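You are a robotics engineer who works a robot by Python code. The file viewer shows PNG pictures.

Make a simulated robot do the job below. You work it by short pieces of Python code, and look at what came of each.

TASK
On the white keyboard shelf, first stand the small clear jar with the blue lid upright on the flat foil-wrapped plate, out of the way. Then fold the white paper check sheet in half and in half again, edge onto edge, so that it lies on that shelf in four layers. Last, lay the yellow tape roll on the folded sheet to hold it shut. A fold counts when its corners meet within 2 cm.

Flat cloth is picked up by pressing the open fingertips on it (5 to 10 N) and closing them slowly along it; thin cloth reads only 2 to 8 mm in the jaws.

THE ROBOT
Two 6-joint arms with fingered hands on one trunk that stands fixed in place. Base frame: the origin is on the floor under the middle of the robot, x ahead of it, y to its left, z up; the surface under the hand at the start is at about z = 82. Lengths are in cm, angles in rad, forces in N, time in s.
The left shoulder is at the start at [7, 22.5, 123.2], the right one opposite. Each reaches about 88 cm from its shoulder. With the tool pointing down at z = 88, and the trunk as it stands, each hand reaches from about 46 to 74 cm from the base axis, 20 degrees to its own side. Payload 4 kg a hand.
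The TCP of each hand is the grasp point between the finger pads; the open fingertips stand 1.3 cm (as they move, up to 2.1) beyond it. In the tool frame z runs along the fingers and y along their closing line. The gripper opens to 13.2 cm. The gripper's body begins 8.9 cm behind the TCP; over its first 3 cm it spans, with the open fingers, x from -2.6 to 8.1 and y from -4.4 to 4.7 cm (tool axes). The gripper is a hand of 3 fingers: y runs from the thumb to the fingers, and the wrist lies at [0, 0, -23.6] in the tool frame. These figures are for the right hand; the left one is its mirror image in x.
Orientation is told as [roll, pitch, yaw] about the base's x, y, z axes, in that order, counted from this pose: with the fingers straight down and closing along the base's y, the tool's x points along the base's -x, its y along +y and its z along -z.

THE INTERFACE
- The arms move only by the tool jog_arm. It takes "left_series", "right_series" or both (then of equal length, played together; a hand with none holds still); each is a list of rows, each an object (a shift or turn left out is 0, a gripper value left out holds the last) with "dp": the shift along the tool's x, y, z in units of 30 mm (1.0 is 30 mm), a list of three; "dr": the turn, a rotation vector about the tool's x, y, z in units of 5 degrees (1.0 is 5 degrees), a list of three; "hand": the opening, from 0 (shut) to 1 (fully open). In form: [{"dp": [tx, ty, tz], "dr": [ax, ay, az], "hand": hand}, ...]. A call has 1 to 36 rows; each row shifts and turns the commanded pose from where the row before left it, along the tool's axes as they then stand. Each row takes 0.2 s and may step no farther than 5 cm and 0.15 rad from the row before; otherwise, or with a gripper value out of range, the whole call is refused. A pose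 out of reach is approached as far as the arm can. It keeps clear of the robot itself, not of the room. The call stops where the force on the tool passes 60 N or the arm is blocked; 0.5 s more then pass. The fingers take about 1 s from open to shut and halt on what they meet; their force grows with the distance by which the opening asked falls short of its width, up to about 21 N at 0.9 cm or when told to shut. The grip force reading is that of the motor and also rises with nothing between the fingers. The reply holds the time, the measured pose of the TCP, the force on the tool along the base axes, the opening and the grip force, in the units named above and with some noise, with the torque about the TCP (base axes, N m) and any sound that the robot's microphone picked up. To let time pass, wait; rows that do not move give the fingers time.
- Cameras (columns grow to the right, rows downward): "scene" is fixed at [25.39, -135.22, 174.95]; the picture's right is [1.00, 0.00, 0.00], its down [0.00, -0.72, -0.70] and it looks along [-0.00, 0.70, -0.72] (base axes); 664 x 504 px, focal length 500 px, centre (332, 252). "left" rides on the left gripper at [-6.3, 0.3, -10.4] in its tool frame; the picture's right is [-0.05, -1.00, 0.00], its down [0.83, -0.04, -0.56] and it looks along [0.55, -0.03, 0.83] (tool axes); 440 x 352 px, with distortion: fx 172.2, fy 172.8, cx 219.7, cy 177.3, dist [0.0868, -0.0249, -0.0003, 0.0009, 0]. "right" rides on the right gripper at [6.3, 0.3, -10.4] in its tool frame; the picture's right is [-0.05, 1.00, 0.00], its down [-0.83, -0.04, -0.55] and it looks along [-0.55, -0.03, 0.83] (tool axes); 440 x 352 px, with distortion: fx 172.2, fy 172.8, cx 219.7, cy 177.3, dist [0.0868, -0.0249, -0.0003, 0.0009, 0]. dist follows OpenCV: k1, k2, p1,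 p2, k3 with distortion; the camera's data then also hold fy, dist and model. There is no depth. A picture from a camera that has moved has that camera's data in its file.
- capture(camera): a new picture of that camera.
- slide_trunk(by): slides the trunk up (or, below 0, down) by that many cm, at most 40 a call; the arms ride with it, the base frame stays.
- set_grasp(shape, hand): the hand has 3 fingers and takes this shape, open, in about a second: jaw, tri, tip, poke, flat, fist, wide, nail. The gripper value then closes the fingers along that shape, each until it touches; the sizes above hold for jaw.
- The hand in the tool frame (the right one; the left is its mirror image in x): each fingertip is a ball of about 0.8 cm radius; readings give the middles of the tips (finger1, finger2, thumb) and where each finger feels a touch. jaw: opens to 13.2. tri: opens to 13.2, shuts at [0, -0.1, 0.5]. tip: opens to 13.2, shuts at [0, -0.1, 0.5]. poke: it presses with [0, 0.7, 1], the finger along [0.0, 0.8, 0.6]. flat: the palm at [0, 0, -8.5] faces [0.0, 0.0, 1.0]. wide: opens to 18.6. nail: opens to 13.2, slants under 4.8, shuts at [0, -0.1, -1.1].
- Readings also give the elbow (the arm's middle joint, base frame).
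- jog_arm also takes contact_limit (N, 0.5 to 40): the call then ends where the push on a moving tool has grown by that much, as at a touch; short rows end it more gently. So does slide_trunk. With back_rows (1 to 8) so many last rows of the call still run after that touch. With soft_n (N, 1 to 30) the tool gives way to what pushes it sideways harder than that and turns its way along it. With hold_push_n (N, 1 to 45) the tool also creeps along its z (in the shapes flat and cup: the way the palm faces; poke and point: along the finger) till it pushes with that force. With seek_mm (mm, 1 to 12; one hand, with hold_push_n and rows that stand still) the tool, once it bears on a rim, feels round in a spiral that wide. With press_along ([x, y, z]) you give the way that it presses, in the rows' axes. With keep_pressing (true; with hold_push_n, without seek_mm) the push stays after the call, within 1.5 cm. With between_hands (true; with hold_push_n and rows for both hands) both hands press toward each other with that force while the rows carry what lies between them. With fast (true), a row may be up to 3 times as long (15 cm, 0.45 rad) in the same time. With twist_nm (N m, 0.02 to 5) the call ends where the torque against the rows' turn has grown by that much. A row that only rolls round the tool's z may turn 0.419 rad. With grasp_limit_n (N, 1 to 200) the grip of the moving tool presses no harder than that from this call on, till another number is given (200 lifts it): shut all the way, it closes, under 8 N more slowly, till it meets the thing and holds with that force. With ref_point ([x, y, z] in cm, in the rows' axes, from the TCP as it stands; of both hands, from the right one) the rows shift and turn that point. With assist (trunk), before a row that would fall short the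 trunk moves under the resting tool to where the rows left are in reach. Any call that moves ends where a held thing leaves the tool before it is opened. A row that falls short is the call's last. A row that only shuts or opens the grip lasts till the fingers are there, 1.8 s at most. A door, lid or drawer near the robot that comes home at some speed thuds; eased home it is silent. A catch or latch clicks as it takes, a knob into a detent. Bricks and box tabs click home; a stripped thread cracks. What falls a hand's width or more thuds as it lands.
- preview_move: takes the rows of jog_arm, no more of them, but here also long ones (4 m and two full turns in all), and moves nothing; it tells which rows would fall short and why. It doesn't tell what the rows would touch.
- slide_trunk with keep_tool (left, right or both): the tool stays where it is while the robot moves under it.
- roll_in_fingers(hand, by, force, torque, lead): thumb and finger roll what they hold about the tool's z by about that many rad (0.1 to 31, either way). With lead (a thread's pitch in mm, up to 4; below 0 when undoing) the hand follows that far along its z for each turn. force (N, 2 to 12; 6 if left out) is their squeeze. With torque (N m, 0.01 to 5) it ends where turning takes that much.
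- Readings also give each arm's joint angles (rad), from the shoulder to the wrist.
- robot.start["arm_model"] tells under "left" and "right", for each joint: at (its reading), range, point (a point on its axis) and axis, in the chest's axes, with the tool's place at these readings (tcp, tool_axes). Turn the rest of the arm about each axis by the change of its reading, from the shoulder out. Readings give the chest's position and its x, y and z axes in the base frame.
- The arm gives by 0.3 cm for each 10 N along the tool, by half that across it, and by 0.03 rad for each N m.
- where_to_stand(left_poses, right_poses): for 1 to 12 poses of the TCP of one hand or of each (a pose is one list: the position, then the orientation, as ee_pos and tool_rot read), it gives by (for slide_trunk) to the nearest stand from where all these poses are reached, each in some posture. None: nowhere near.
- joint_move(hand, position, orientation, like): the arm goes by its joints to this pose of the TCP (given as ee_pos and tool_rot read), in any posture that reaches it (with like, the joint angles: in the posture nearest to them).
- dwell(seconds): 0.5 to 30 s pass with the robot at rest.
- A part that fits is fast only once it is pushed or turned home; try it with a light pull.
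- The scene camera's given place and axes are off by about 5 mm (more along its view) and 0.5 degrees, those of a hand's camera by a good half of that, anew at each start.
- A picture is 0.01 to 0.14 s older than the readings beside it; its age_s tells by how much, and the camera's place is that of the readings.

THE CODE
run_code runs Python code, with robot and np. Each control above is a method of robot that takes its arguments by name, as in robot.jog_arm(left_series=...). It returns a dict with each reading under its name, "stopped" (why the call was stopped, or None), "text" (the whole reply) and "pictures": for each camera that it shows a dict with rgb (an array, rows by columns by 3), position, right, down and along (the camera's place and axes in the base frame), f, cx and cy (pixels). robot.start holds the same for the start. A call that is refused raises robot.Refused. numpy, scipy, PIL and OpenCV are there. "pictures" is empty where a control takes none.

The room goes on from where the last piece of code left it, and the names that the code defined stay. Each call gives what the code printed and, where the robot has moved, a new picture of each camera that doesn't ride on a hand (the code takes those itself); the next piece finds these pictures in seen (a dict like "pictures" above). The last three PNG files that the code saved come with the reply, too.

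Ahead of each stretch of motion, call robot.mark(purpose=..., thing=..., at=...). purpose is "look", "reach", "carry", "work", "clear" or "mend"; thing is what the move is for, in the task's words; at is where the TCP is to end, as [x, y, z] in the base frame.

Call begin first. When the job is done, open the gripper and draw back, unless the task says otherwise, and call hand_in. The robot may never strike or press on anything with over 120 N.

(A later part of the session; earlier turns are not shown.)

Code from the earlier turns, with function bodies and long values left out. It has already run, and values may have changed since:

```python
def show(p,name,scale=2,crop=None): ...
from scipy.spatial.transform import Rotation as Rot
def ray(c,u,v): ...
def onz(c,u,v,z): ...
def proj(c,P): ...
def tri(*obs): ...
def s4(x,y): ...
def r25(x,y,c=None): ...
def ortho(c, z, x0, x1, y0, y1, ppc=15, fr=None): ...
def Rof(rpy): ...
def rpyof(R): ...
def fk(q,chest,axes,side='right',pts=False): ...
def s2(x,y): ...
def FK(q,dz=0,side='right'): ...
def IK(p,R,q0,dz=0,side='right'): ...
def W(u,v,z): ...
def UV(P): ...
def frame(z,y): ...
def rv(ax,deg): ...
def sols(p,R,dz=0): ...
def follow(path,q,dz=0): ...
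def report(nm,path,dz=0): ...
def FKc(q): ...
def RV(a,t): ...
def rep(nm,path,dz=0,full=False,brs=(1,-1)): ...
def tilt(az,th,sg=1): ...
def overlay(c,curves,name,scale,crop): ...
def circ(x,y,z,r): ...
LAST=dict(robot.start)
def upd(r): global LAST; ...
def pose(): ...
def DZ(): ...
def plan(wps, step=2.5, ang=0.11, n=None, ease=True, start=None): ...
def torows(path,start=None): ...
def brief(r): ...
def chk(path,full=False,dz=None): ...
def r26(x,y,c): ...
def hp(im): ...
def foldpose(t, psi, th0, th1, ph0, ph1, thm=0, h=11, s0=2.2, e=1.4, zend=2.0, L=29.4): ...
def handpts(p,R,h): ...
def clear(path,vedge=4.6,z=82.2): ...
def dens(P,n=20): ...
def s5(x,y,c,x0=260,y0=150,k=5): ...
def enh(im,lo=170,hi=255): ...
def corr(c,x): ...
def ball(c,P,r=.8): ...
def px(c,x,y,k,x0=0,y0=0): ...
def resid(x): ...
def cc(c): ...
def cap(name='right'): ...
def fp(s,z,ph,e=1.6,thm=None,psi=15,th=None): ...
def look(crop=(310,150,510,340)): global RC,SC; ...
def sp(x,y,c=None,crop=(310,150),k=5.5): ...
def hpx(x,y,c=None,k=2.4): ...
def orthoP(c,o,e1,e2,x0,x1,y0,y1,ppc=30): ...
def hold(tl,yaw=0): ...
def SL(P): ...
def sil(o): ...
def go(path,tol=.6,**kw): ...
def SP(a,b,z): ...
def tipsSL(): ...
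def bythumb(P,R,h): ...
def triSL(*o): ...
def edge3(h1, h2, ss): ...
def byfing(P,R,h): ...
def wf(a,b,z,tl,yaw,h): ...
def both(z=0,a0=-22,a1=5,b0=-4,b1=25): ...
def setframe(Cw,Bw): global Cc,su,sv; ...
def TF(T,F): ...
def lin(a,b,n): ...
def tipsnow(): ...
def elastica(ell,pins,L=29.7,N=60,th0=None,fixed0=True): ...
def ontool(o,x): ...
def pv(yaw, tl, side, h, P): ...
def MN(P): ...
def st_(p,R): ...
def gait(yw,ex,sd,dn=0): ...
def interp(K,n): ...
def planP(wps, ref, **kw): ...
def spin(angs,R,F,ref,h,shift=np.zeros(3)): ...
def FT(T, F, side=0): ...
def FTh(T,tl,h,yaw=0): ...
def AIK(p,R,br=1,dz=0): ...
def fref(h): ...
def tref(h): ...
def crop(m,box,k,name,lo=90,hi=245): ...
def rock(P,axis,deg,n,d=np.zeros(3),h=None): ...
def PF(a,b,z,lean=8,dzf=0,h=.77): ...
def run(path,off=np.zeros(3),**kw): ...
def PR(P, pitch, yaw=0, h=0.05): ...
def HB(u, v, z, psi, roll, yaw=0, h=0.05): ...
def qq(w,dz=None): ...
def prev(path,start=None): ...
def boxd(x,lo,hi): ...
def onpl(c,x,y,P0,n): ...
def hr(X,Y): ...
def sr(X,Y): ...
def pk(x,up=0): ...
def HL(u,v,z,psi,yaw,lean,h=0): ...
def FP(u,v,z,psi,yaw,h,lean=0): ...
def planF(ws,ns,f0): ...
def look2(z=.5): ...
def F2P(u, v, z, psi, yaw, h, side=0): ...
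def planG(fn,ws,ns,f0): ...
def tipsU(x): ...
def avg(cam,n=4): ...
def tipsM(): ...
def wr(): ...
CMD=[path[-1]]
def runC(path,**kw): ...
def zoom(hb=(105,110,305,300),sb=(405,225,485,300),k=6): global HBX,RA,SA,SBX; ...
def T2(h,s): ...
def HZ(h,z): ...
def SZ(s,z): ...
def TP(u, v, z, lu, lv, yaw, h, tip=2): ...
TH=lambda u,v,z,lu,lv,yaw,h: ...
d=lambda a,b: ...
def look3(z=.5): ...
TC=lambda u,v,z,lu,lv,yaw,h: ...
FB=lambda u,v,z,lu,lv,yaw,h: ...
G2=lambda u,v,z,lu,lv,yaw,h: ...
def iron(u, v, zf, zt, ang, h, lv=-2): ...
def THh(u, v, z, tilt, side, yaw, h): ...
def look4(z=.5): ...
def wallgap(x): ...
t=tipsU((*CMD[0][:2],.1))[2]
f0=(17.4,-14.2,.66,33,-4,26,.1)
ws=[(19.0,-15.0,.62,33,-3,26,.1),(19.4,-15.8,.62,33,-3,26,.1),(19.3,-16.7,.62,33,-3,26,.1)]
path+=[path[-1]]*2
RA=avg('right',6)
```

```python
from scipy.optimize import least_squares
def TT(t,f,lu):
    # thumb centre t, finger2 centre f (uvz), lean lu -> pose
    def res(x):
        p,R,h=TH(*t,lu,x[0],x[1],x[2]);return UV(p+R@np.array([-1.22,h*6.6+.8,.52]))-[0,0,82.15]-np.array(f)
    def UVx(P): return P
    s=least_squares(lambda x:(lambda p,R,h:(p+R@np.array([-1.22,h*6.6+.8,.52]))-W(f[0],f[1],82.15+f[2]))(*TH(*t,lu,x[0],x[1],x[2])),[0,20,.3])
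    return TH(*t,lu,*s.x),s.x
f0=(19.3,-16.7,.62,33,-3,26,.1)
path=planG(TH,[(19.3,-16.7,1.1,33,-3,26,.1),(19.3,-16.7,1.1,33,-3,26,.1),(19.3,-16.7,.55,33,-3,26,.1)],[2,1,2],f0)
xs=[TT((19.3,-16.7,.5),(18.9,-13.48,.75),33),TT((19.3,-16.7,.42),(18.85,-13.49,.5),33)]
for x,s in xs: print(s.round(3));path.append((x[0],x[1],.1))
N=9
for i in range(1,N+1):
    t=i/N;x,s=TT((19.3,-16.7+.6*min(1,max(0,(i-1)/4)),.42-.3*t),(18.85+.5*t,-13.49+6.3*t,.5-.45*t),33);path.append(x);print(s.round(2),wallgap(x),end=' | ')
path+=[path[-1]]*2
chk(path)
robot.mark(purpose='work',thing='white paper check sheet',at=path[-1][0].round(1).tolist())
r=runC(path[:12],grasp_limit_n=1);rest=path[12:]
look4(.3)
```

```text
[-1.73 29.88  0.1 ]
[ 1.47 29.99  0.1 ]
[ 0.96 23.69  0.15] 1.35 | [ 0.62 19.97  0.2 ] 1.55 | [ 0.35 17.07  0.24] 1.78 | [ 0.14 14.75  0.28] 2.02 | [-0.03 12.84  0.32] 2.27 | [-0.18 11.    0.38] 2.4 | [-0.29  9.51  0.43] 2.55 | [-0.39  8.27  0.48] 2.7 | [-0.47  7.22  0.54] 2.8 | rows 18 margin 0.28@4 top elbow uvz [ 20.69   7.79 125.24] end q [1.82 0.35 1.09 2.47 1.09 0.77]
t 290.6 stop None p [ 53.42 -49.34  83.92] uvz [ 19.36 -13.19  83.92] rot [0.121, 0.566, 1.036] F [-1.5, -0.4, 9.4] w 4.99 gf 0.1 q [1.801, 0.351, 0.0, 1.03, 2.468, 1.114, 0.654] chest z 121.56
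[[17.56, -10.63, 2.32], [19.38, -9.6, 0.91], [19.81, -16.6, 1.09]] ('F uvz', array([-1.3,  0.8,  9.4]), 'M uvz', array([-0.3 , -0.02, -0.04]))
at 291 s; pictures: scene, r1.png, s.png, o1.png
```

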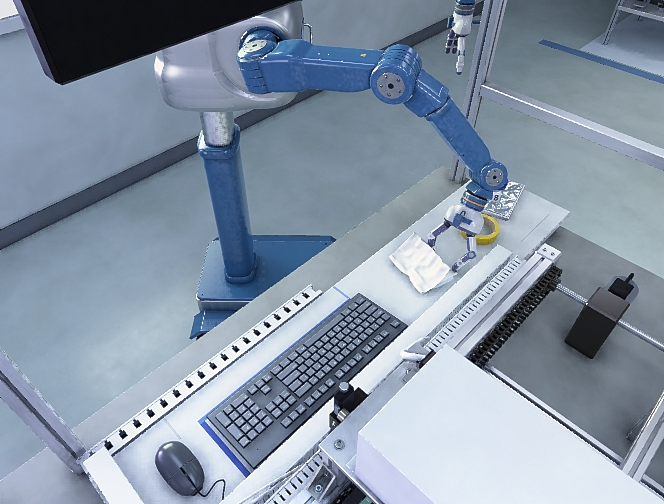

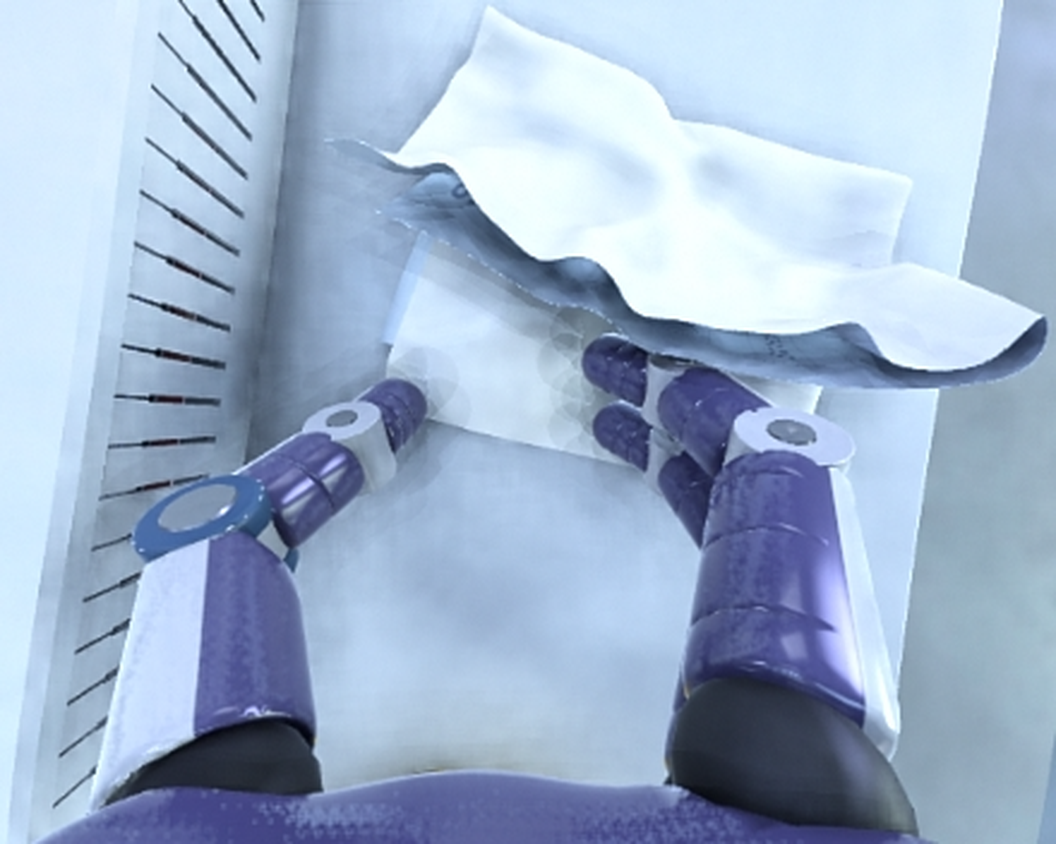

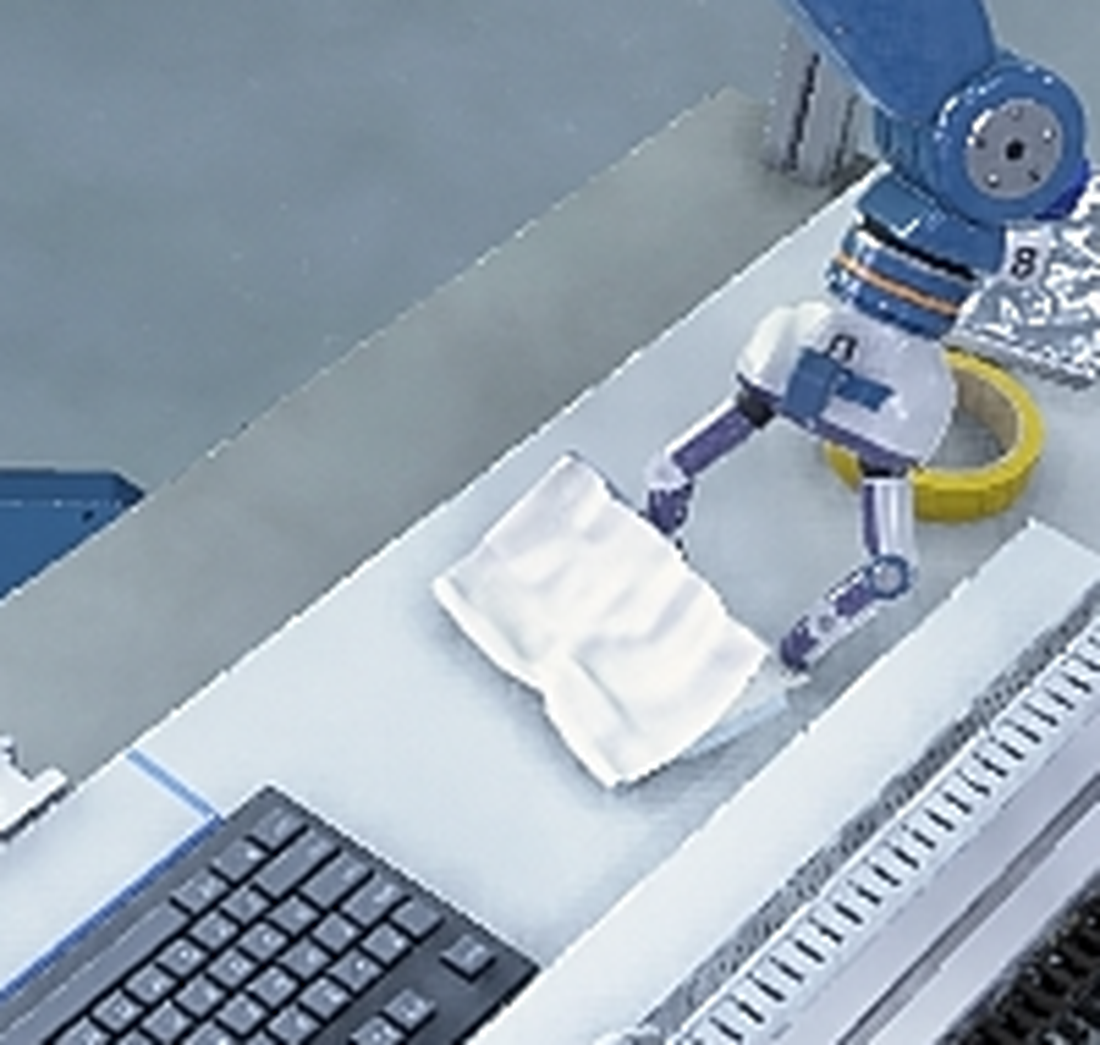

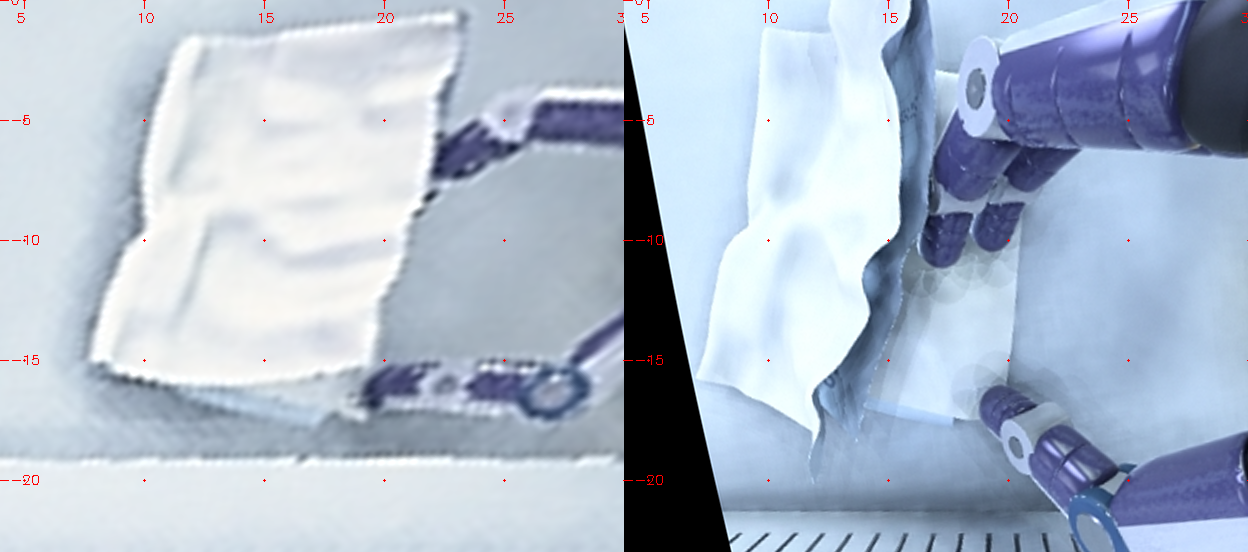

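```python
p,R,h=CMD[0];c=UV(p)-[0,0,82.15];print(c,h)
f0=(c[0],c[1],c[2],33,-.03,12.84,h)
print(tipsU(FB(*f0)),tipsU(CMD[0]))
ws=[(c[0]+1.0,c[1],3.6,33,0,12,h),(22.5,-11.5,7.5,35,0,-12,.36),(21.8,-10,10.0,36,0,-60,.42),(20.2,-9.6,10.6,36,0,-95,.45)]
path=planG(FB,ws,[3,5,7,6],f0);path+=[path[-1]]
for x in path[1::3]: print(tipsU(x))
chk(path)
robot.mark(purpose='reach',thing='white paper check sheet',at=path[-1][0].round(1).tolist())
r=runC(path,grasp_limit_n=3)
look4(.3)
```

```text
[ 18.96 -13.12   0.98] 0.32337905128915384
[[17.1, -10.5, 1.5], [19.1, -10.0, 0.2], [19.3, -16.1, 0.3], [21.1, -8.4, 3.9]] [[17.1, -10.5, 1.5], [19.1, -10.0, 0.2], [19.3, -16.1, 0.3], [21.1, -8.4, 3.9]]
[[17.8, -10.5, 3.3], [19.8, -10.0, 2.0], [19.9, -16.1, 2.0], [21.7, -8.4, 5.7]]
[[19.6, -9.8, 5.7], [21.6, -9.6, 4.4], [21.2, -15.8, 4.8], [23.7, -7.9, 7.9]]
[[21.8, -8.1, 7.4], [23.7, -8.6, 6.0], [21.7, -14.7, 7.5], [26.4, -7.1, 9.2]]
[[22.6, -7.2, 8.0], [24.3, -8.5, 6.8], [20.6, -13.7, 9.6], [27.3, -7.3, 9.7]]
[[23.3, -7.0, 8.2], [24.5, -9.0, 7.3], [19.3, -12.3, 11.2], [27.9, -8.2, 10.0]]
[[23.6, -7.5, 8.0], [24.2, -9.9, 7.6], [18.3, -11.0, 12.1], [27.7, -9.4, 10.2]]
[[23.3, -8.4, 8.0], [23.3, -10.8, 7.9], [17.2, -9.6, 12.5], [26.8, -10.8, 10.5]]
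rows 22 margin 0.37@6 top elbow uvz [ 20.03   9.61 133.08] end q [2.08 0.32 1.3  2.4  1.22 2.62]
t 295.7 stop None p [ 51.36 -45.86  92.88] uvz [20.36 -9.28 92.88] rot [-0.629, -0.062, -0.853] F [-0.1, -0.2, -0.3] w 5.87 gf 0.0 q [2.087, 0.316, 0.0, 1.316, 2.396, 1.211, 2.635] chest z 121.45
[[23.09, -8.37, 8.12], [22.92, -10.87, 8.31], [17.11, -8.93, 12.65]] ('F uvz', array([-0.2, -0.1, -0.3]), 'M uvz', array([ 0.01, -0.02,  0.02]))
at 296 s; pictures: scene, r1.png, s.png, o1.png
```

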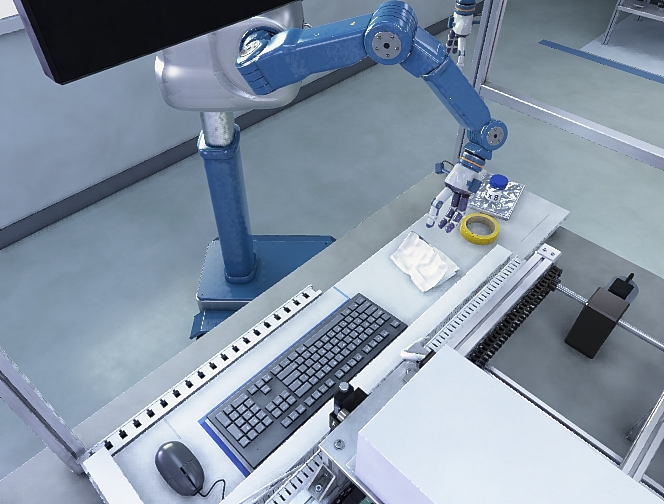

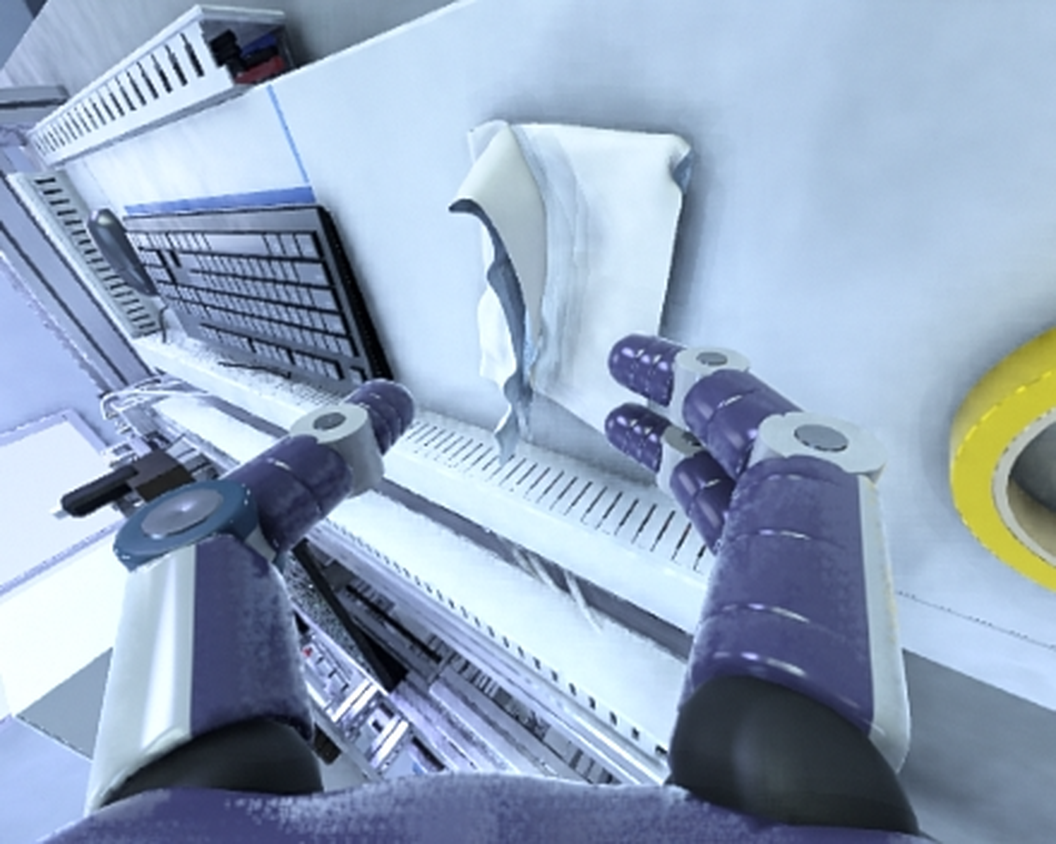

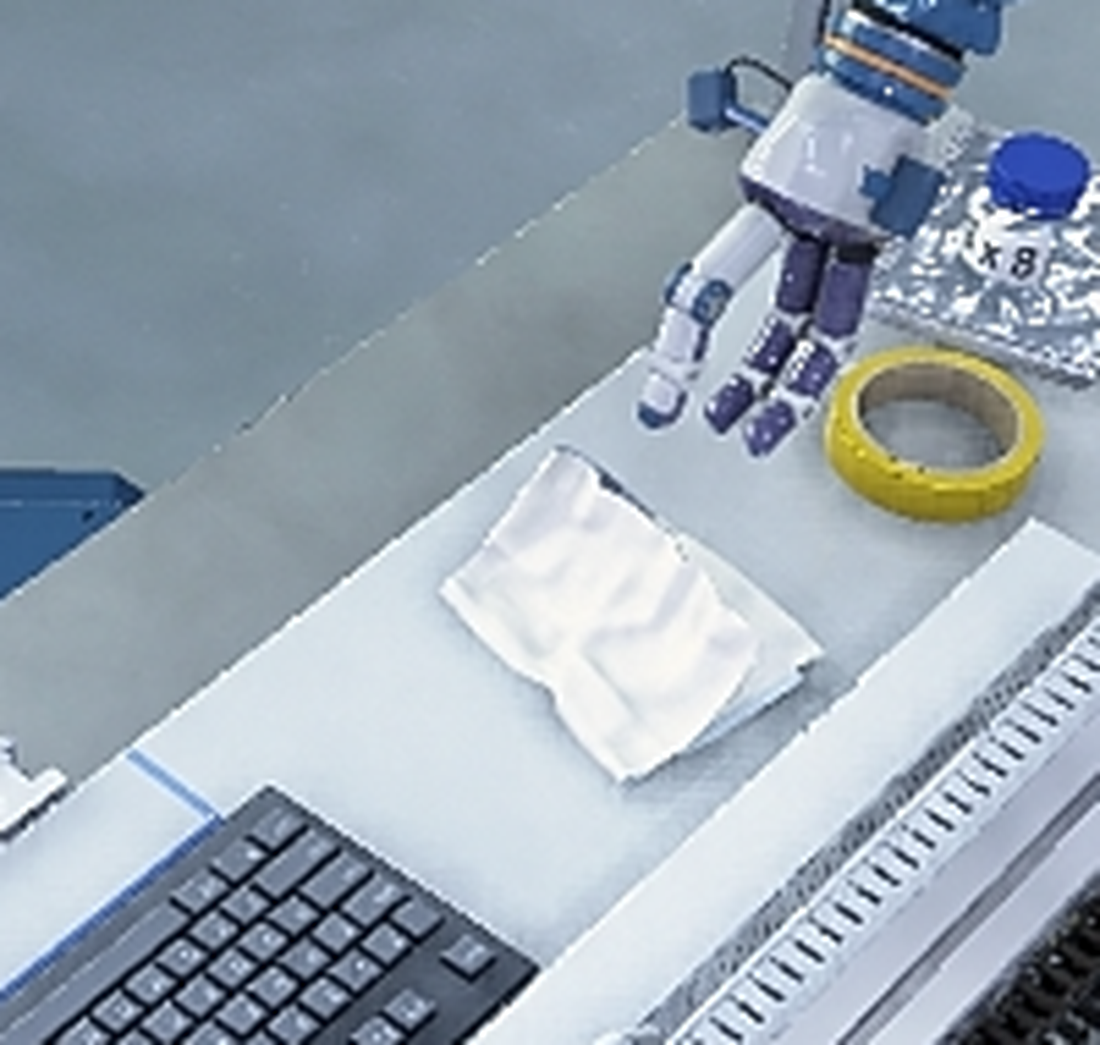

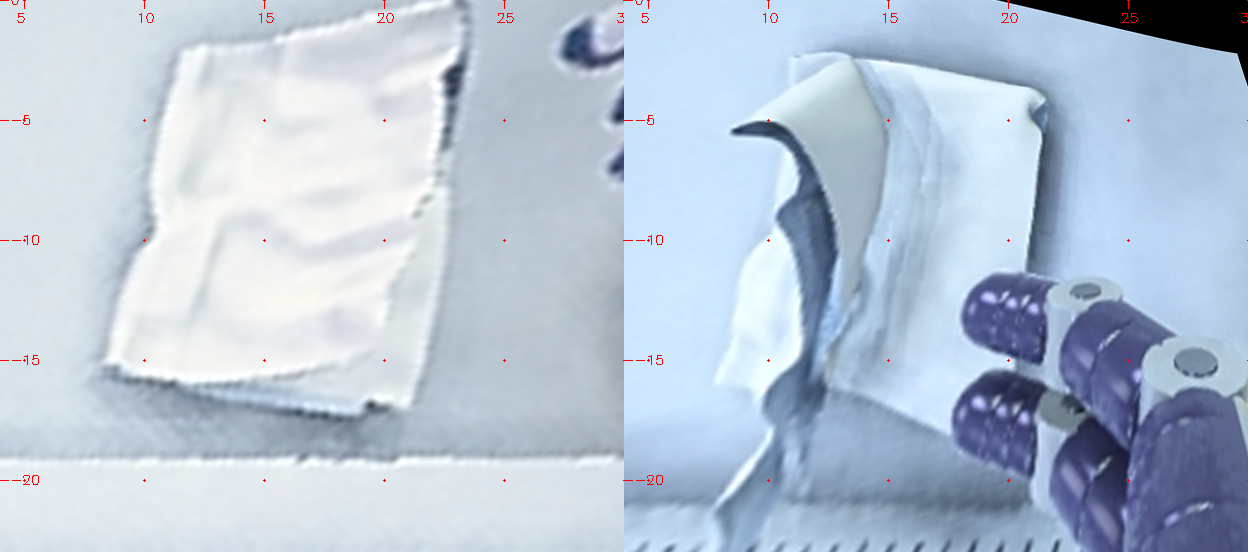

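```python
zoom(hb=(175,40,305,200),sb=(385,225,470,298),k=7)
crop(RA['m'],(175,40,305,200),7,'c1.png',70,255)
```

```text
at 296 s; pictures: c2.png, c1.png
```

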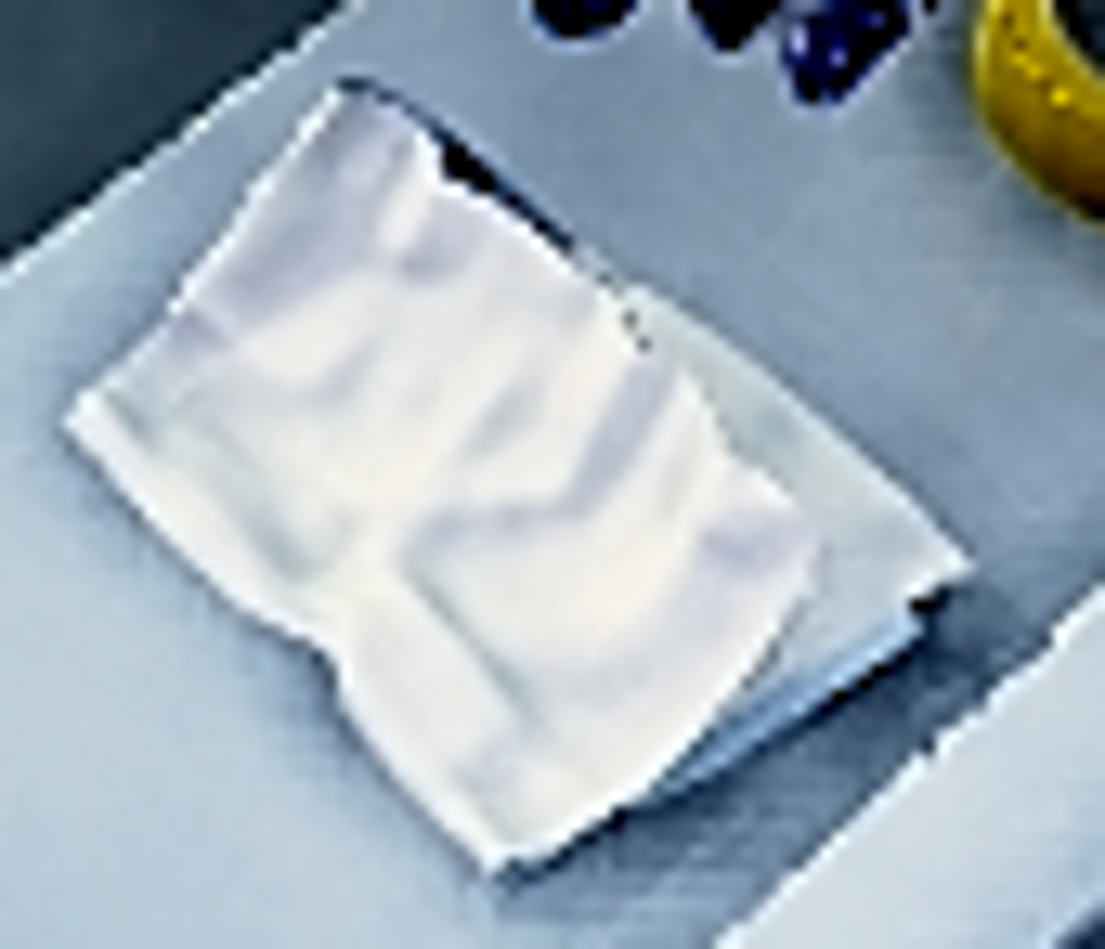

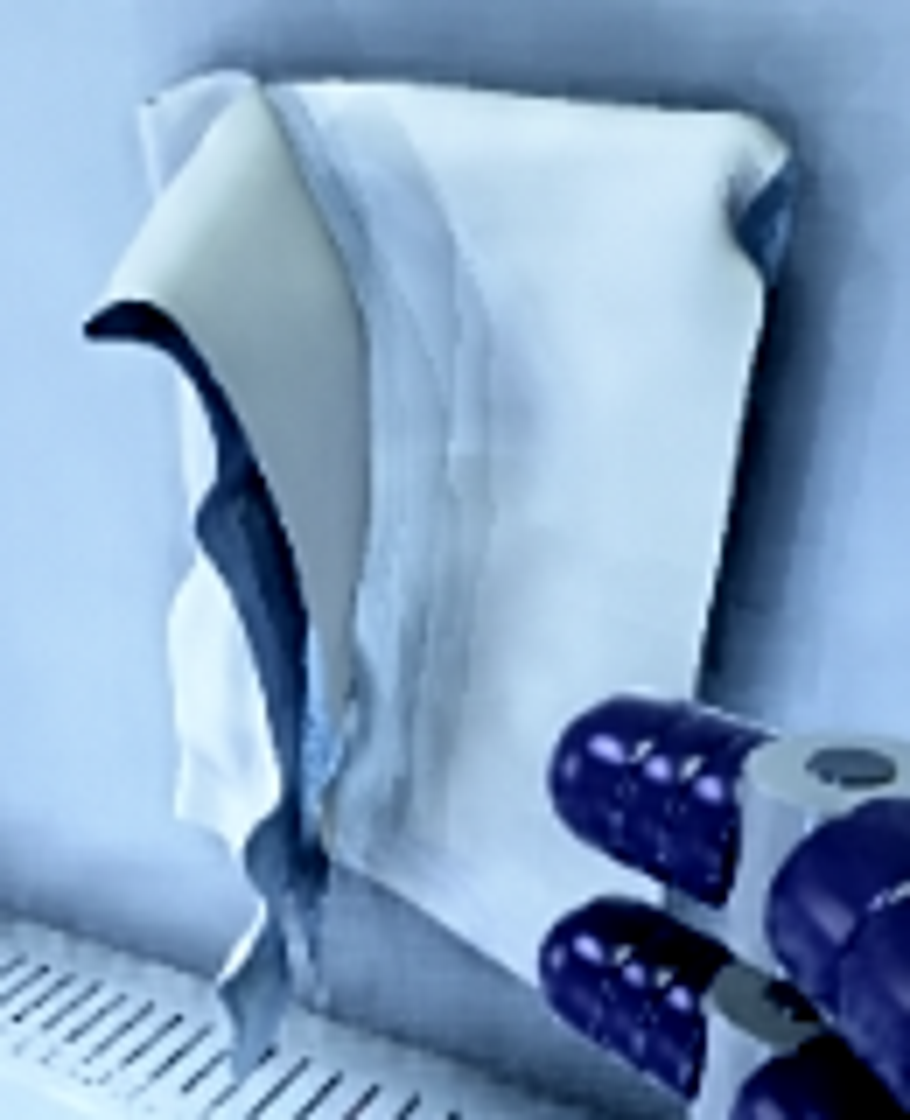

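```python
for n,h,s in [('kink',(178,815),(493,868)),('A',(237,1085),(822,538)),('rimfold',(143,110),(68,422)),('flaprim',(85,330),(343,82)),('ridge1',(198,520),(440,165)),('ridge2',(247,860),(678,372)),('mid',(280,760),(625,310)),('inner',(300,590),(570,245)),('ridge3',(220,985),(790,500))]:
    print(n,T2(h,s))
for h in [(790,160),(750,115),(700,690)]: print(h,[HZ(h,z).tolist() for z in (0,1,2)])
```

```text
kink (array([  8.3, -15.4,   0.7]), 0.19)
A (array([ 14.4, -17.2,   6.4]), 0.15)
rimfold (array([11.4, -2.4,  0.7]), 0.02)
flaprim (array([16.4, -4.3,  7.7]), 0.06)
ridge1 (array([16.7, -6.5,  6.8]), 0.09)
ridge2 (array([ 15.8, -12.4,   6.2]), 0.26)
mid (array([ 16.7, -10.6,   5.9]), 0.26)
inner (array([17.5, -8.4,  5.6]), 0.58)
ridge3 (array([ 14.5, -15.7,   6.1]), 0.48)
(790, 160) [[21.5, -4.2], [21.8, -4.1], [22.2, -4.1]]
(750, 115) [[20.9, -3.7], [21.3, -3.6], [21.7, -3.6]]
(700, 690) [[20.7, -11.3], [21.1, -10.8], [21.5, -10.3]]
at 296 s; pictures: none, as the robot has not moved
```

```python
f0=(20.2,-9.6,10.6,36,0,-95,.45)
ws=[(18.0,-9.85,7.2,37,-6,-100,.36),(16.1,-9.55,4.8,37.3,-7,-101,.3)]
path=planG(FB,ws,[4,4],f0)
x=path[-1];path+=[(x[0],x[1],0)]
for y in path[1::2]: print(tipsU(y))
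chk(path)
robot.mark(purpose='reach',thing='white paper check sheet',at=path[-1][0].round(1).tolist())
r=runC(path,grasp_limit_n=8)
look4(.3)
```

```text
[[21.6, -9.0, 6.3], [21.3, -11.4, 6.3], [16.0, -9.3, 10.6], [24.9, -11.8, 8.7]]
[[20.4, -9.0, 4.8], [20.0, -11.4, 4.9], [15.2, -9.3, 8.9], [23.7, -12.1, 7.2]]
[[19.2, -9.0, 3.7], [18.8, -11.4, 3.7], [14.4, -9.3, 7.4], [22.6, -12.0, 5.9]]
[[18.2, -8.7, 2.7], [17.7, -11.1, 2.7], [13.6, -9.1, 6.3], [21.5, -11.8, 4.9]]
rows 9 margin 0.39@7 top elbow uvz [ 19.93   9.13 131.9 ] end q [1.91 0.4  1.17 2.45 1.23 2.61]
t 299.5 stop None p [ 48.42 -48.84  87.15] uvz [16.18 -9.31 87.15] rot [-0.659, -0.017, -0.973] F [0.1, 0.3, 0.5] w 0.0 gf 6.1 q [1.927, 0.396, 0.0, 1.204, 2.429, 1.211, 2.642] chest z 121.45
[[16.41, -8.13, 4.2], [15.89, -10.5, 4.17], [15.2, -9.08, 4.85]] ('F uvz', array([0.3, 0.1, 0.5]), 'M uvz', array([-0.04, -0.04, -0.01]))
at 300 s; pictures: scene, r1.png, s.png, o1.png
```

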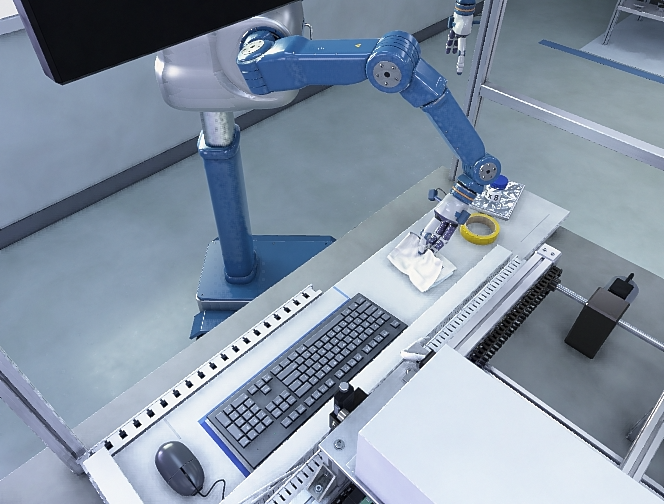

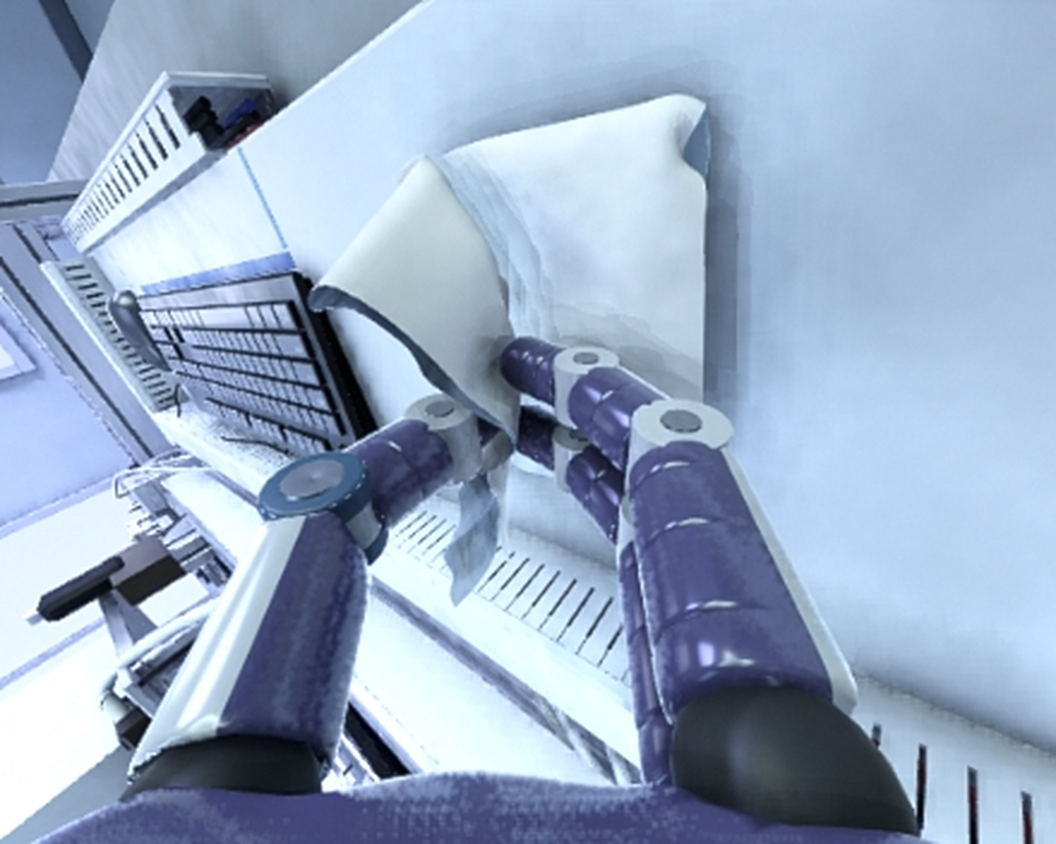

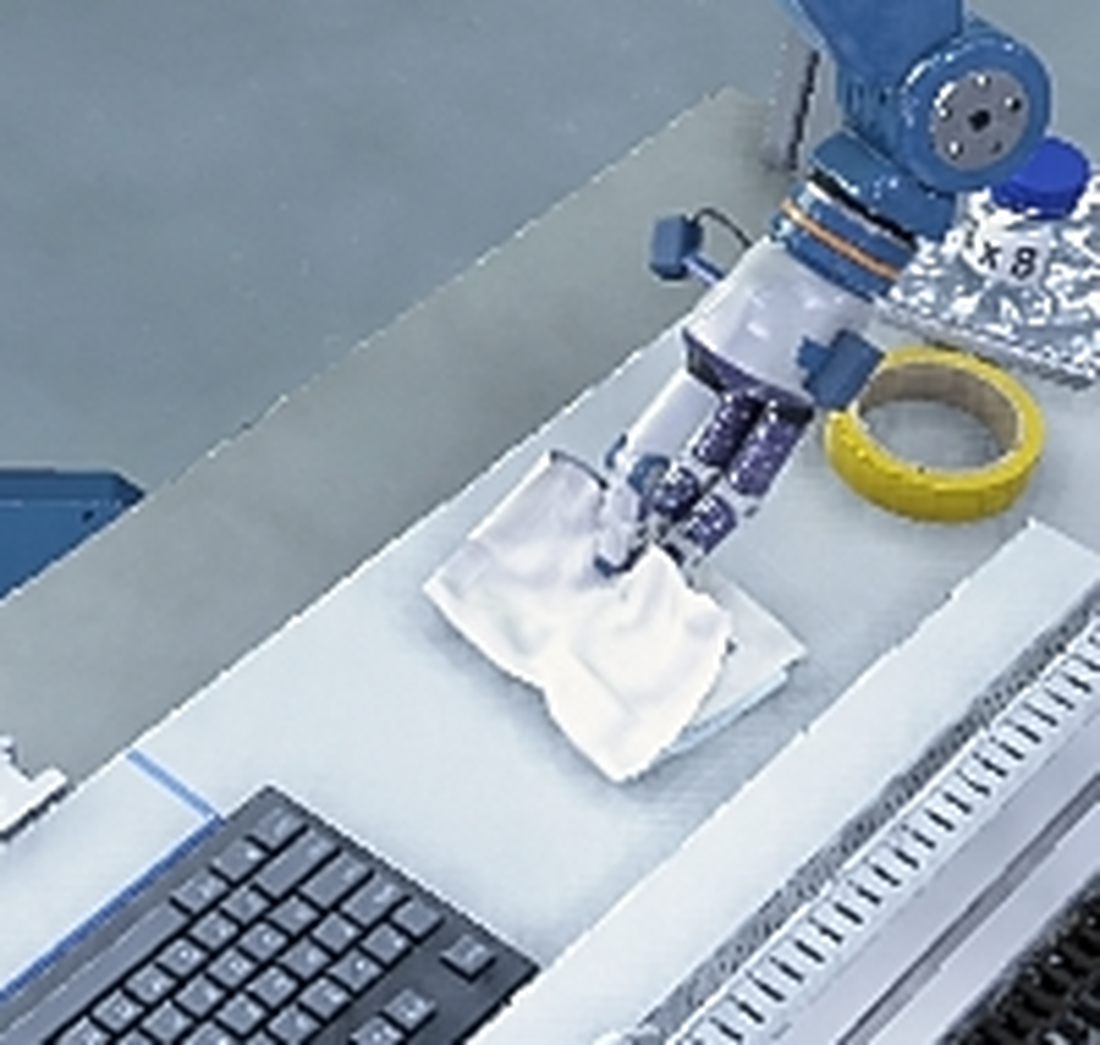

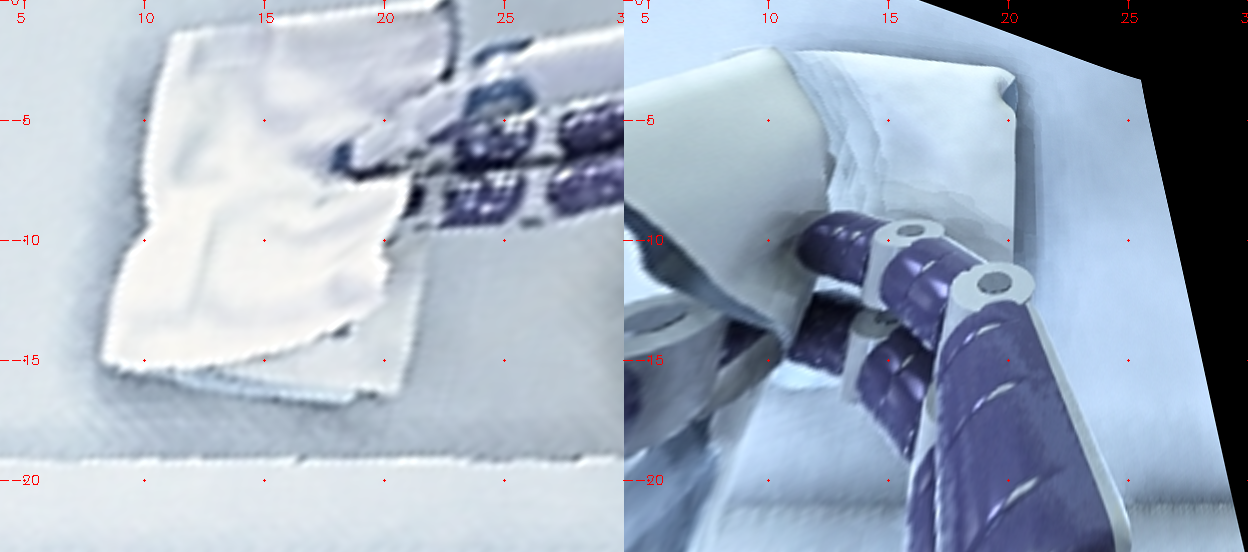

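```python
f0=(16.1,-9.55,4.8,37.3,-7,-101,0)
ws=[(16.4,-9.6,10.5,39,-6,-92,0),(16.4,-9.8,13.2,44,-3,-30,0),(16.2,-10,13.0,51,0,45,0),(15.7,-10,10.5,56,0,84,0),(15.5,-10,7.4,58,0,90,0)]
path=planG(FB,ws,[4,9,11,7,4],f0)
st_=[np.linalg.norm(Rot.from_matrix(b[1]@a[1].T).as_rotvec()) for a,b in zip([CMD[0]]+path[:-1],path)];print(np.round(st_,2))
chk(path);prev(path,CMD[0][:2])
```

```text
[0.02 0.03 0.05 0.05 0.07 0.09 0.11 0.12 0.13 0.14 0.14 0.13 0.12 0.12 0.12 0.12 0.12 0.12 0.12 0.12 0.12 0.11 0.11 0.11 0.11 0.12 0.12 0.11 0.1
 0.08 0.05 0.04 0.03 0.03 0.01]
rows 35 margin 0.40@0 top elbow uvz [ 18.6    8.99 132.99] end q [ 1.79  0.27  1.07  2.27  1.46 -0.57]
every row is in reach
at 300 s; pictures: scene
```

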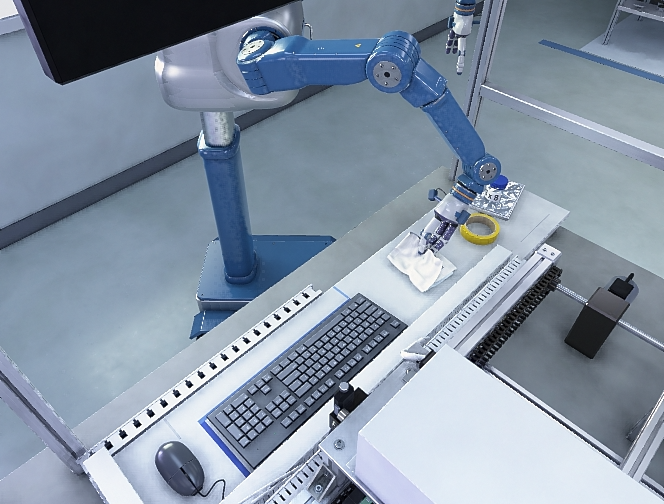

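```python
robot.mark(purpose='mend',thing='white paper check sheet',at=path[-1][0].round(1).tolist())
r=runC(path,grasp_limit_n=8)
look4(.3)
```

```text
t 307.4 stop None p [ 48.33 -49.62  89.64] uvz [15.56 -9.79 89.64] rot [1.012, 0.016, 2.358] F [0.8, 0.2, 0.5] w 0.0 gf 8.0 q [1.796, 0.26, 0.0, 1.087, 2.267, 1.456, -0.541] chest z 121.45
[[14.81, -11.05, 7.63], [14.86, -8.62, 7.42], [15.48, -9.82, 6.72]] ('F uvz', array([ 0.7, -0.4,  0.5]), 'M uvz', array([ 0.01,  0.01, -0.01]))
at 307 s; pictures: scene, r1.png, s.png, o1.png
```

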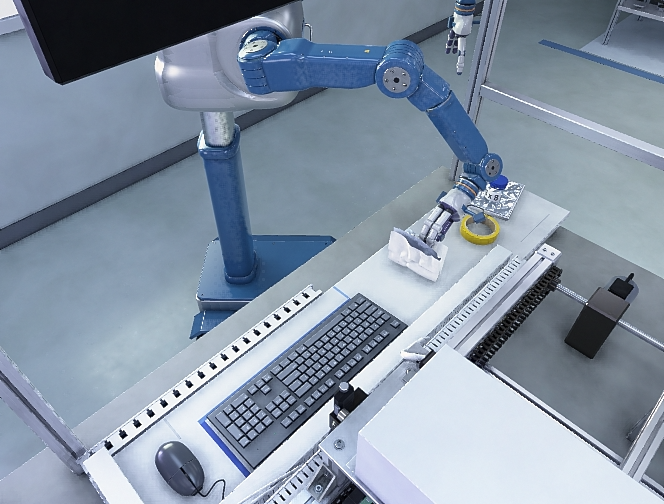

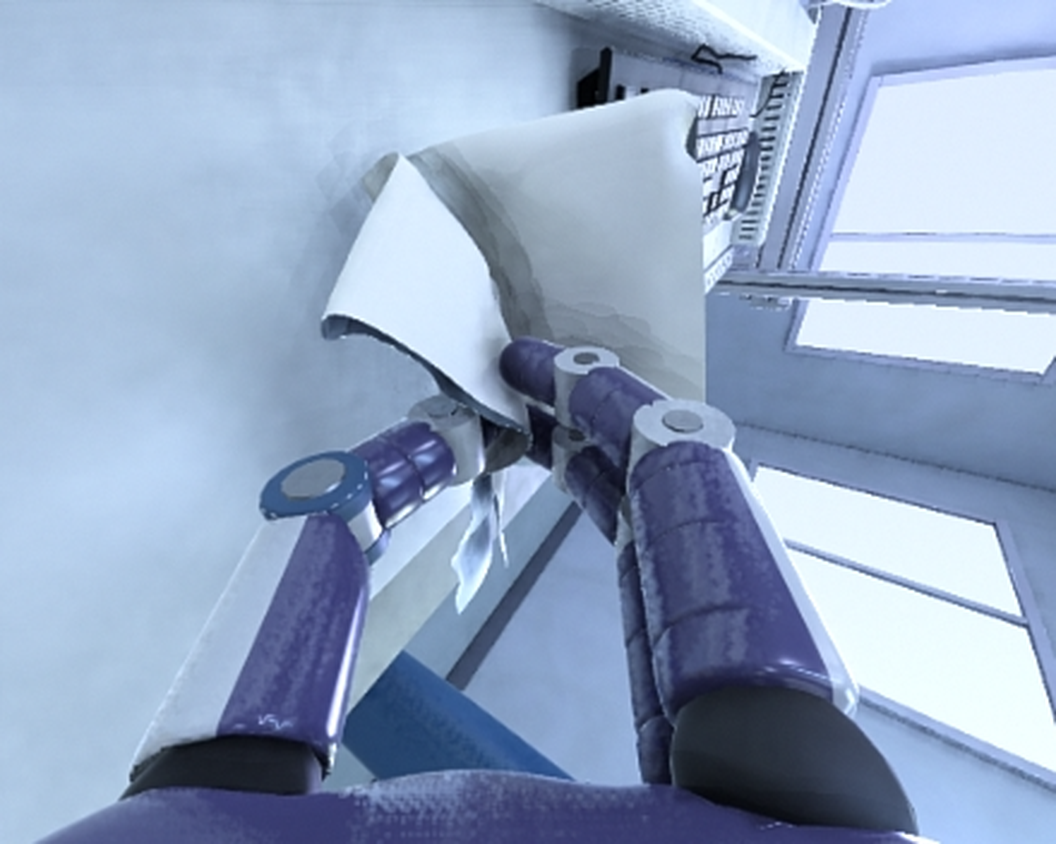

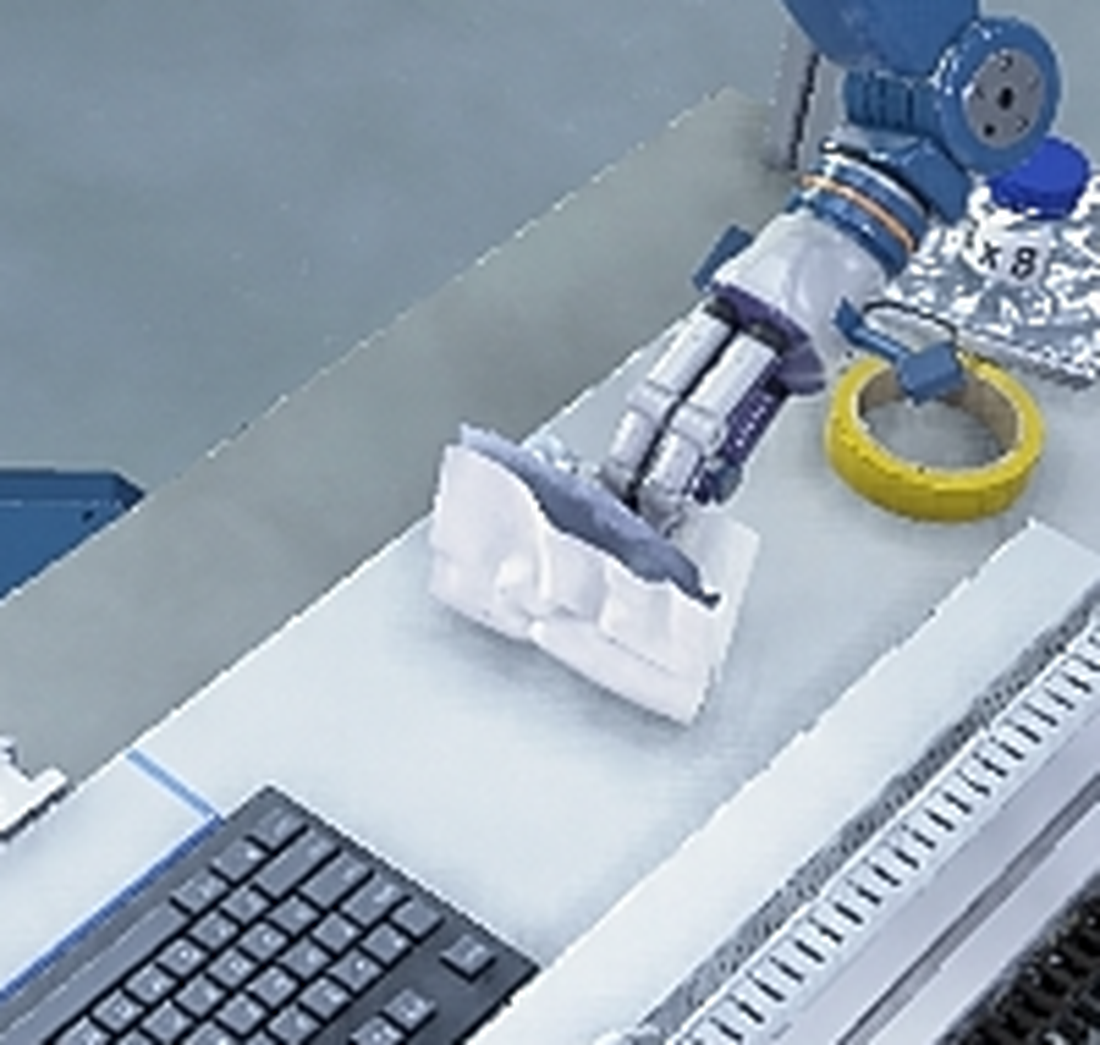

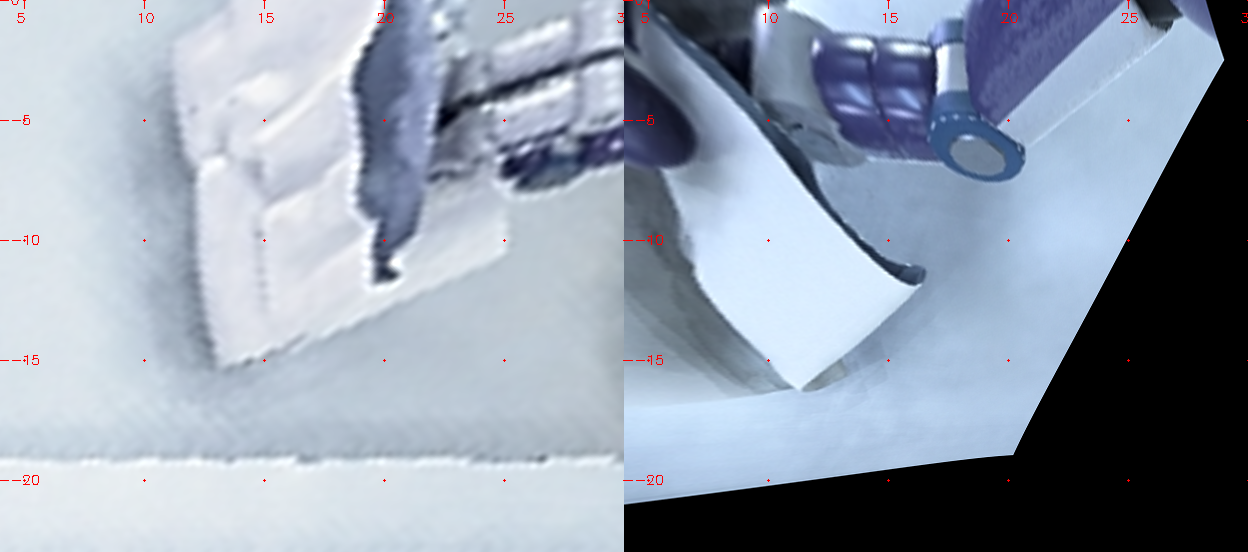

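```python
f0=(15.5,-10,7.4,58,0,90,0)
ws=[(15.9,-10,5.9,61,0,90,0),(16.6,-10,4.8,64,0,90,0),(17.0,-10,4.9,64,0,90,.25),(21.5,-10,5.6,60,0,90,.25),(25.5,-9,8.5,45,0,90,.25),(24.5,-7,12.5,22,0,90,.25)]
path=planG(FB,ws,[3,3,3,3,4,6],f0);path+=[path[-1]]
for x in path[5::3]: print(tipsU(x),(handpts(*x)[:,2]-handpts(*x)[:,3]).min().round(1))
chk(path)
robot.mark(purpose='mend',thing='white paper check sheet',at=path[-1][0].round(1).tolist())
r=runC(path,grasp_limit_n=2)
look4(.3)
```

```text
[[15.8, -11.2, 5.3], [15.8, -8.8, 5.3], [16.6, -10.0, 3.8], [18.3, -8.8, 9.5]] 84.2
[[15.5, -11.2, 6.9], [15.5, -8.8, 6.9], [17.7, -10.0, 2.4], [18.3, -8.8, 10.4]] 83.2
[[19.8, -11.2, 7.5], [19.8, -8.8, 7.5], [22.4, -10.0, 3.2], [22.4, -8.8, 11.2]] 84.1
[[23.1, -10.5, 9.2], [23.1, -8.1, 9.2], [26.5, -9.3, 5.5], [25.0, -8.1, 13.4]] 86.8
[[23.2, -9.6, 11.0], [23.2, -7.2, 11.0], [27.2, -8.4, 8.0], [24.2, -7.2, 15.4]] 89.3
[[22.5, -8.6, 12.5], [22.5, -6.2, 12.5], [27.1, -7.4, 10.4], [22.6, -6.2, 17.0]] 91.7
rows 23 margin 0.33@19 top elbow uvz [ 17.94  11.19 137.73] end q [ 2.25  0.34  1.48  2.51  1.04 -0.62]
t 312.9 stop None p [ 52.69 -40.88  94.81] uvz [24.83 -6.7  94.81] rot [0.384, 0.014, 2.359] F [-0.4, 0.0, 0.1] w 3.27 gf 0.1 q [2.264, 0.325, 0.0, 1.496, 2.506, 1.03, -0.606] chest z 121.45
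[[22.48, -7.87, 13.12], [22.43, -5.54, 13.13], [27.05, -6.75, 11.3]] ('F uvz', array([-0.3,  0.3,  0.1]), 'M uvz', array([-0.01,  0.01,  0.03]))
at 313 s; pictures: scene, r1.png, s.png, o1.png
```

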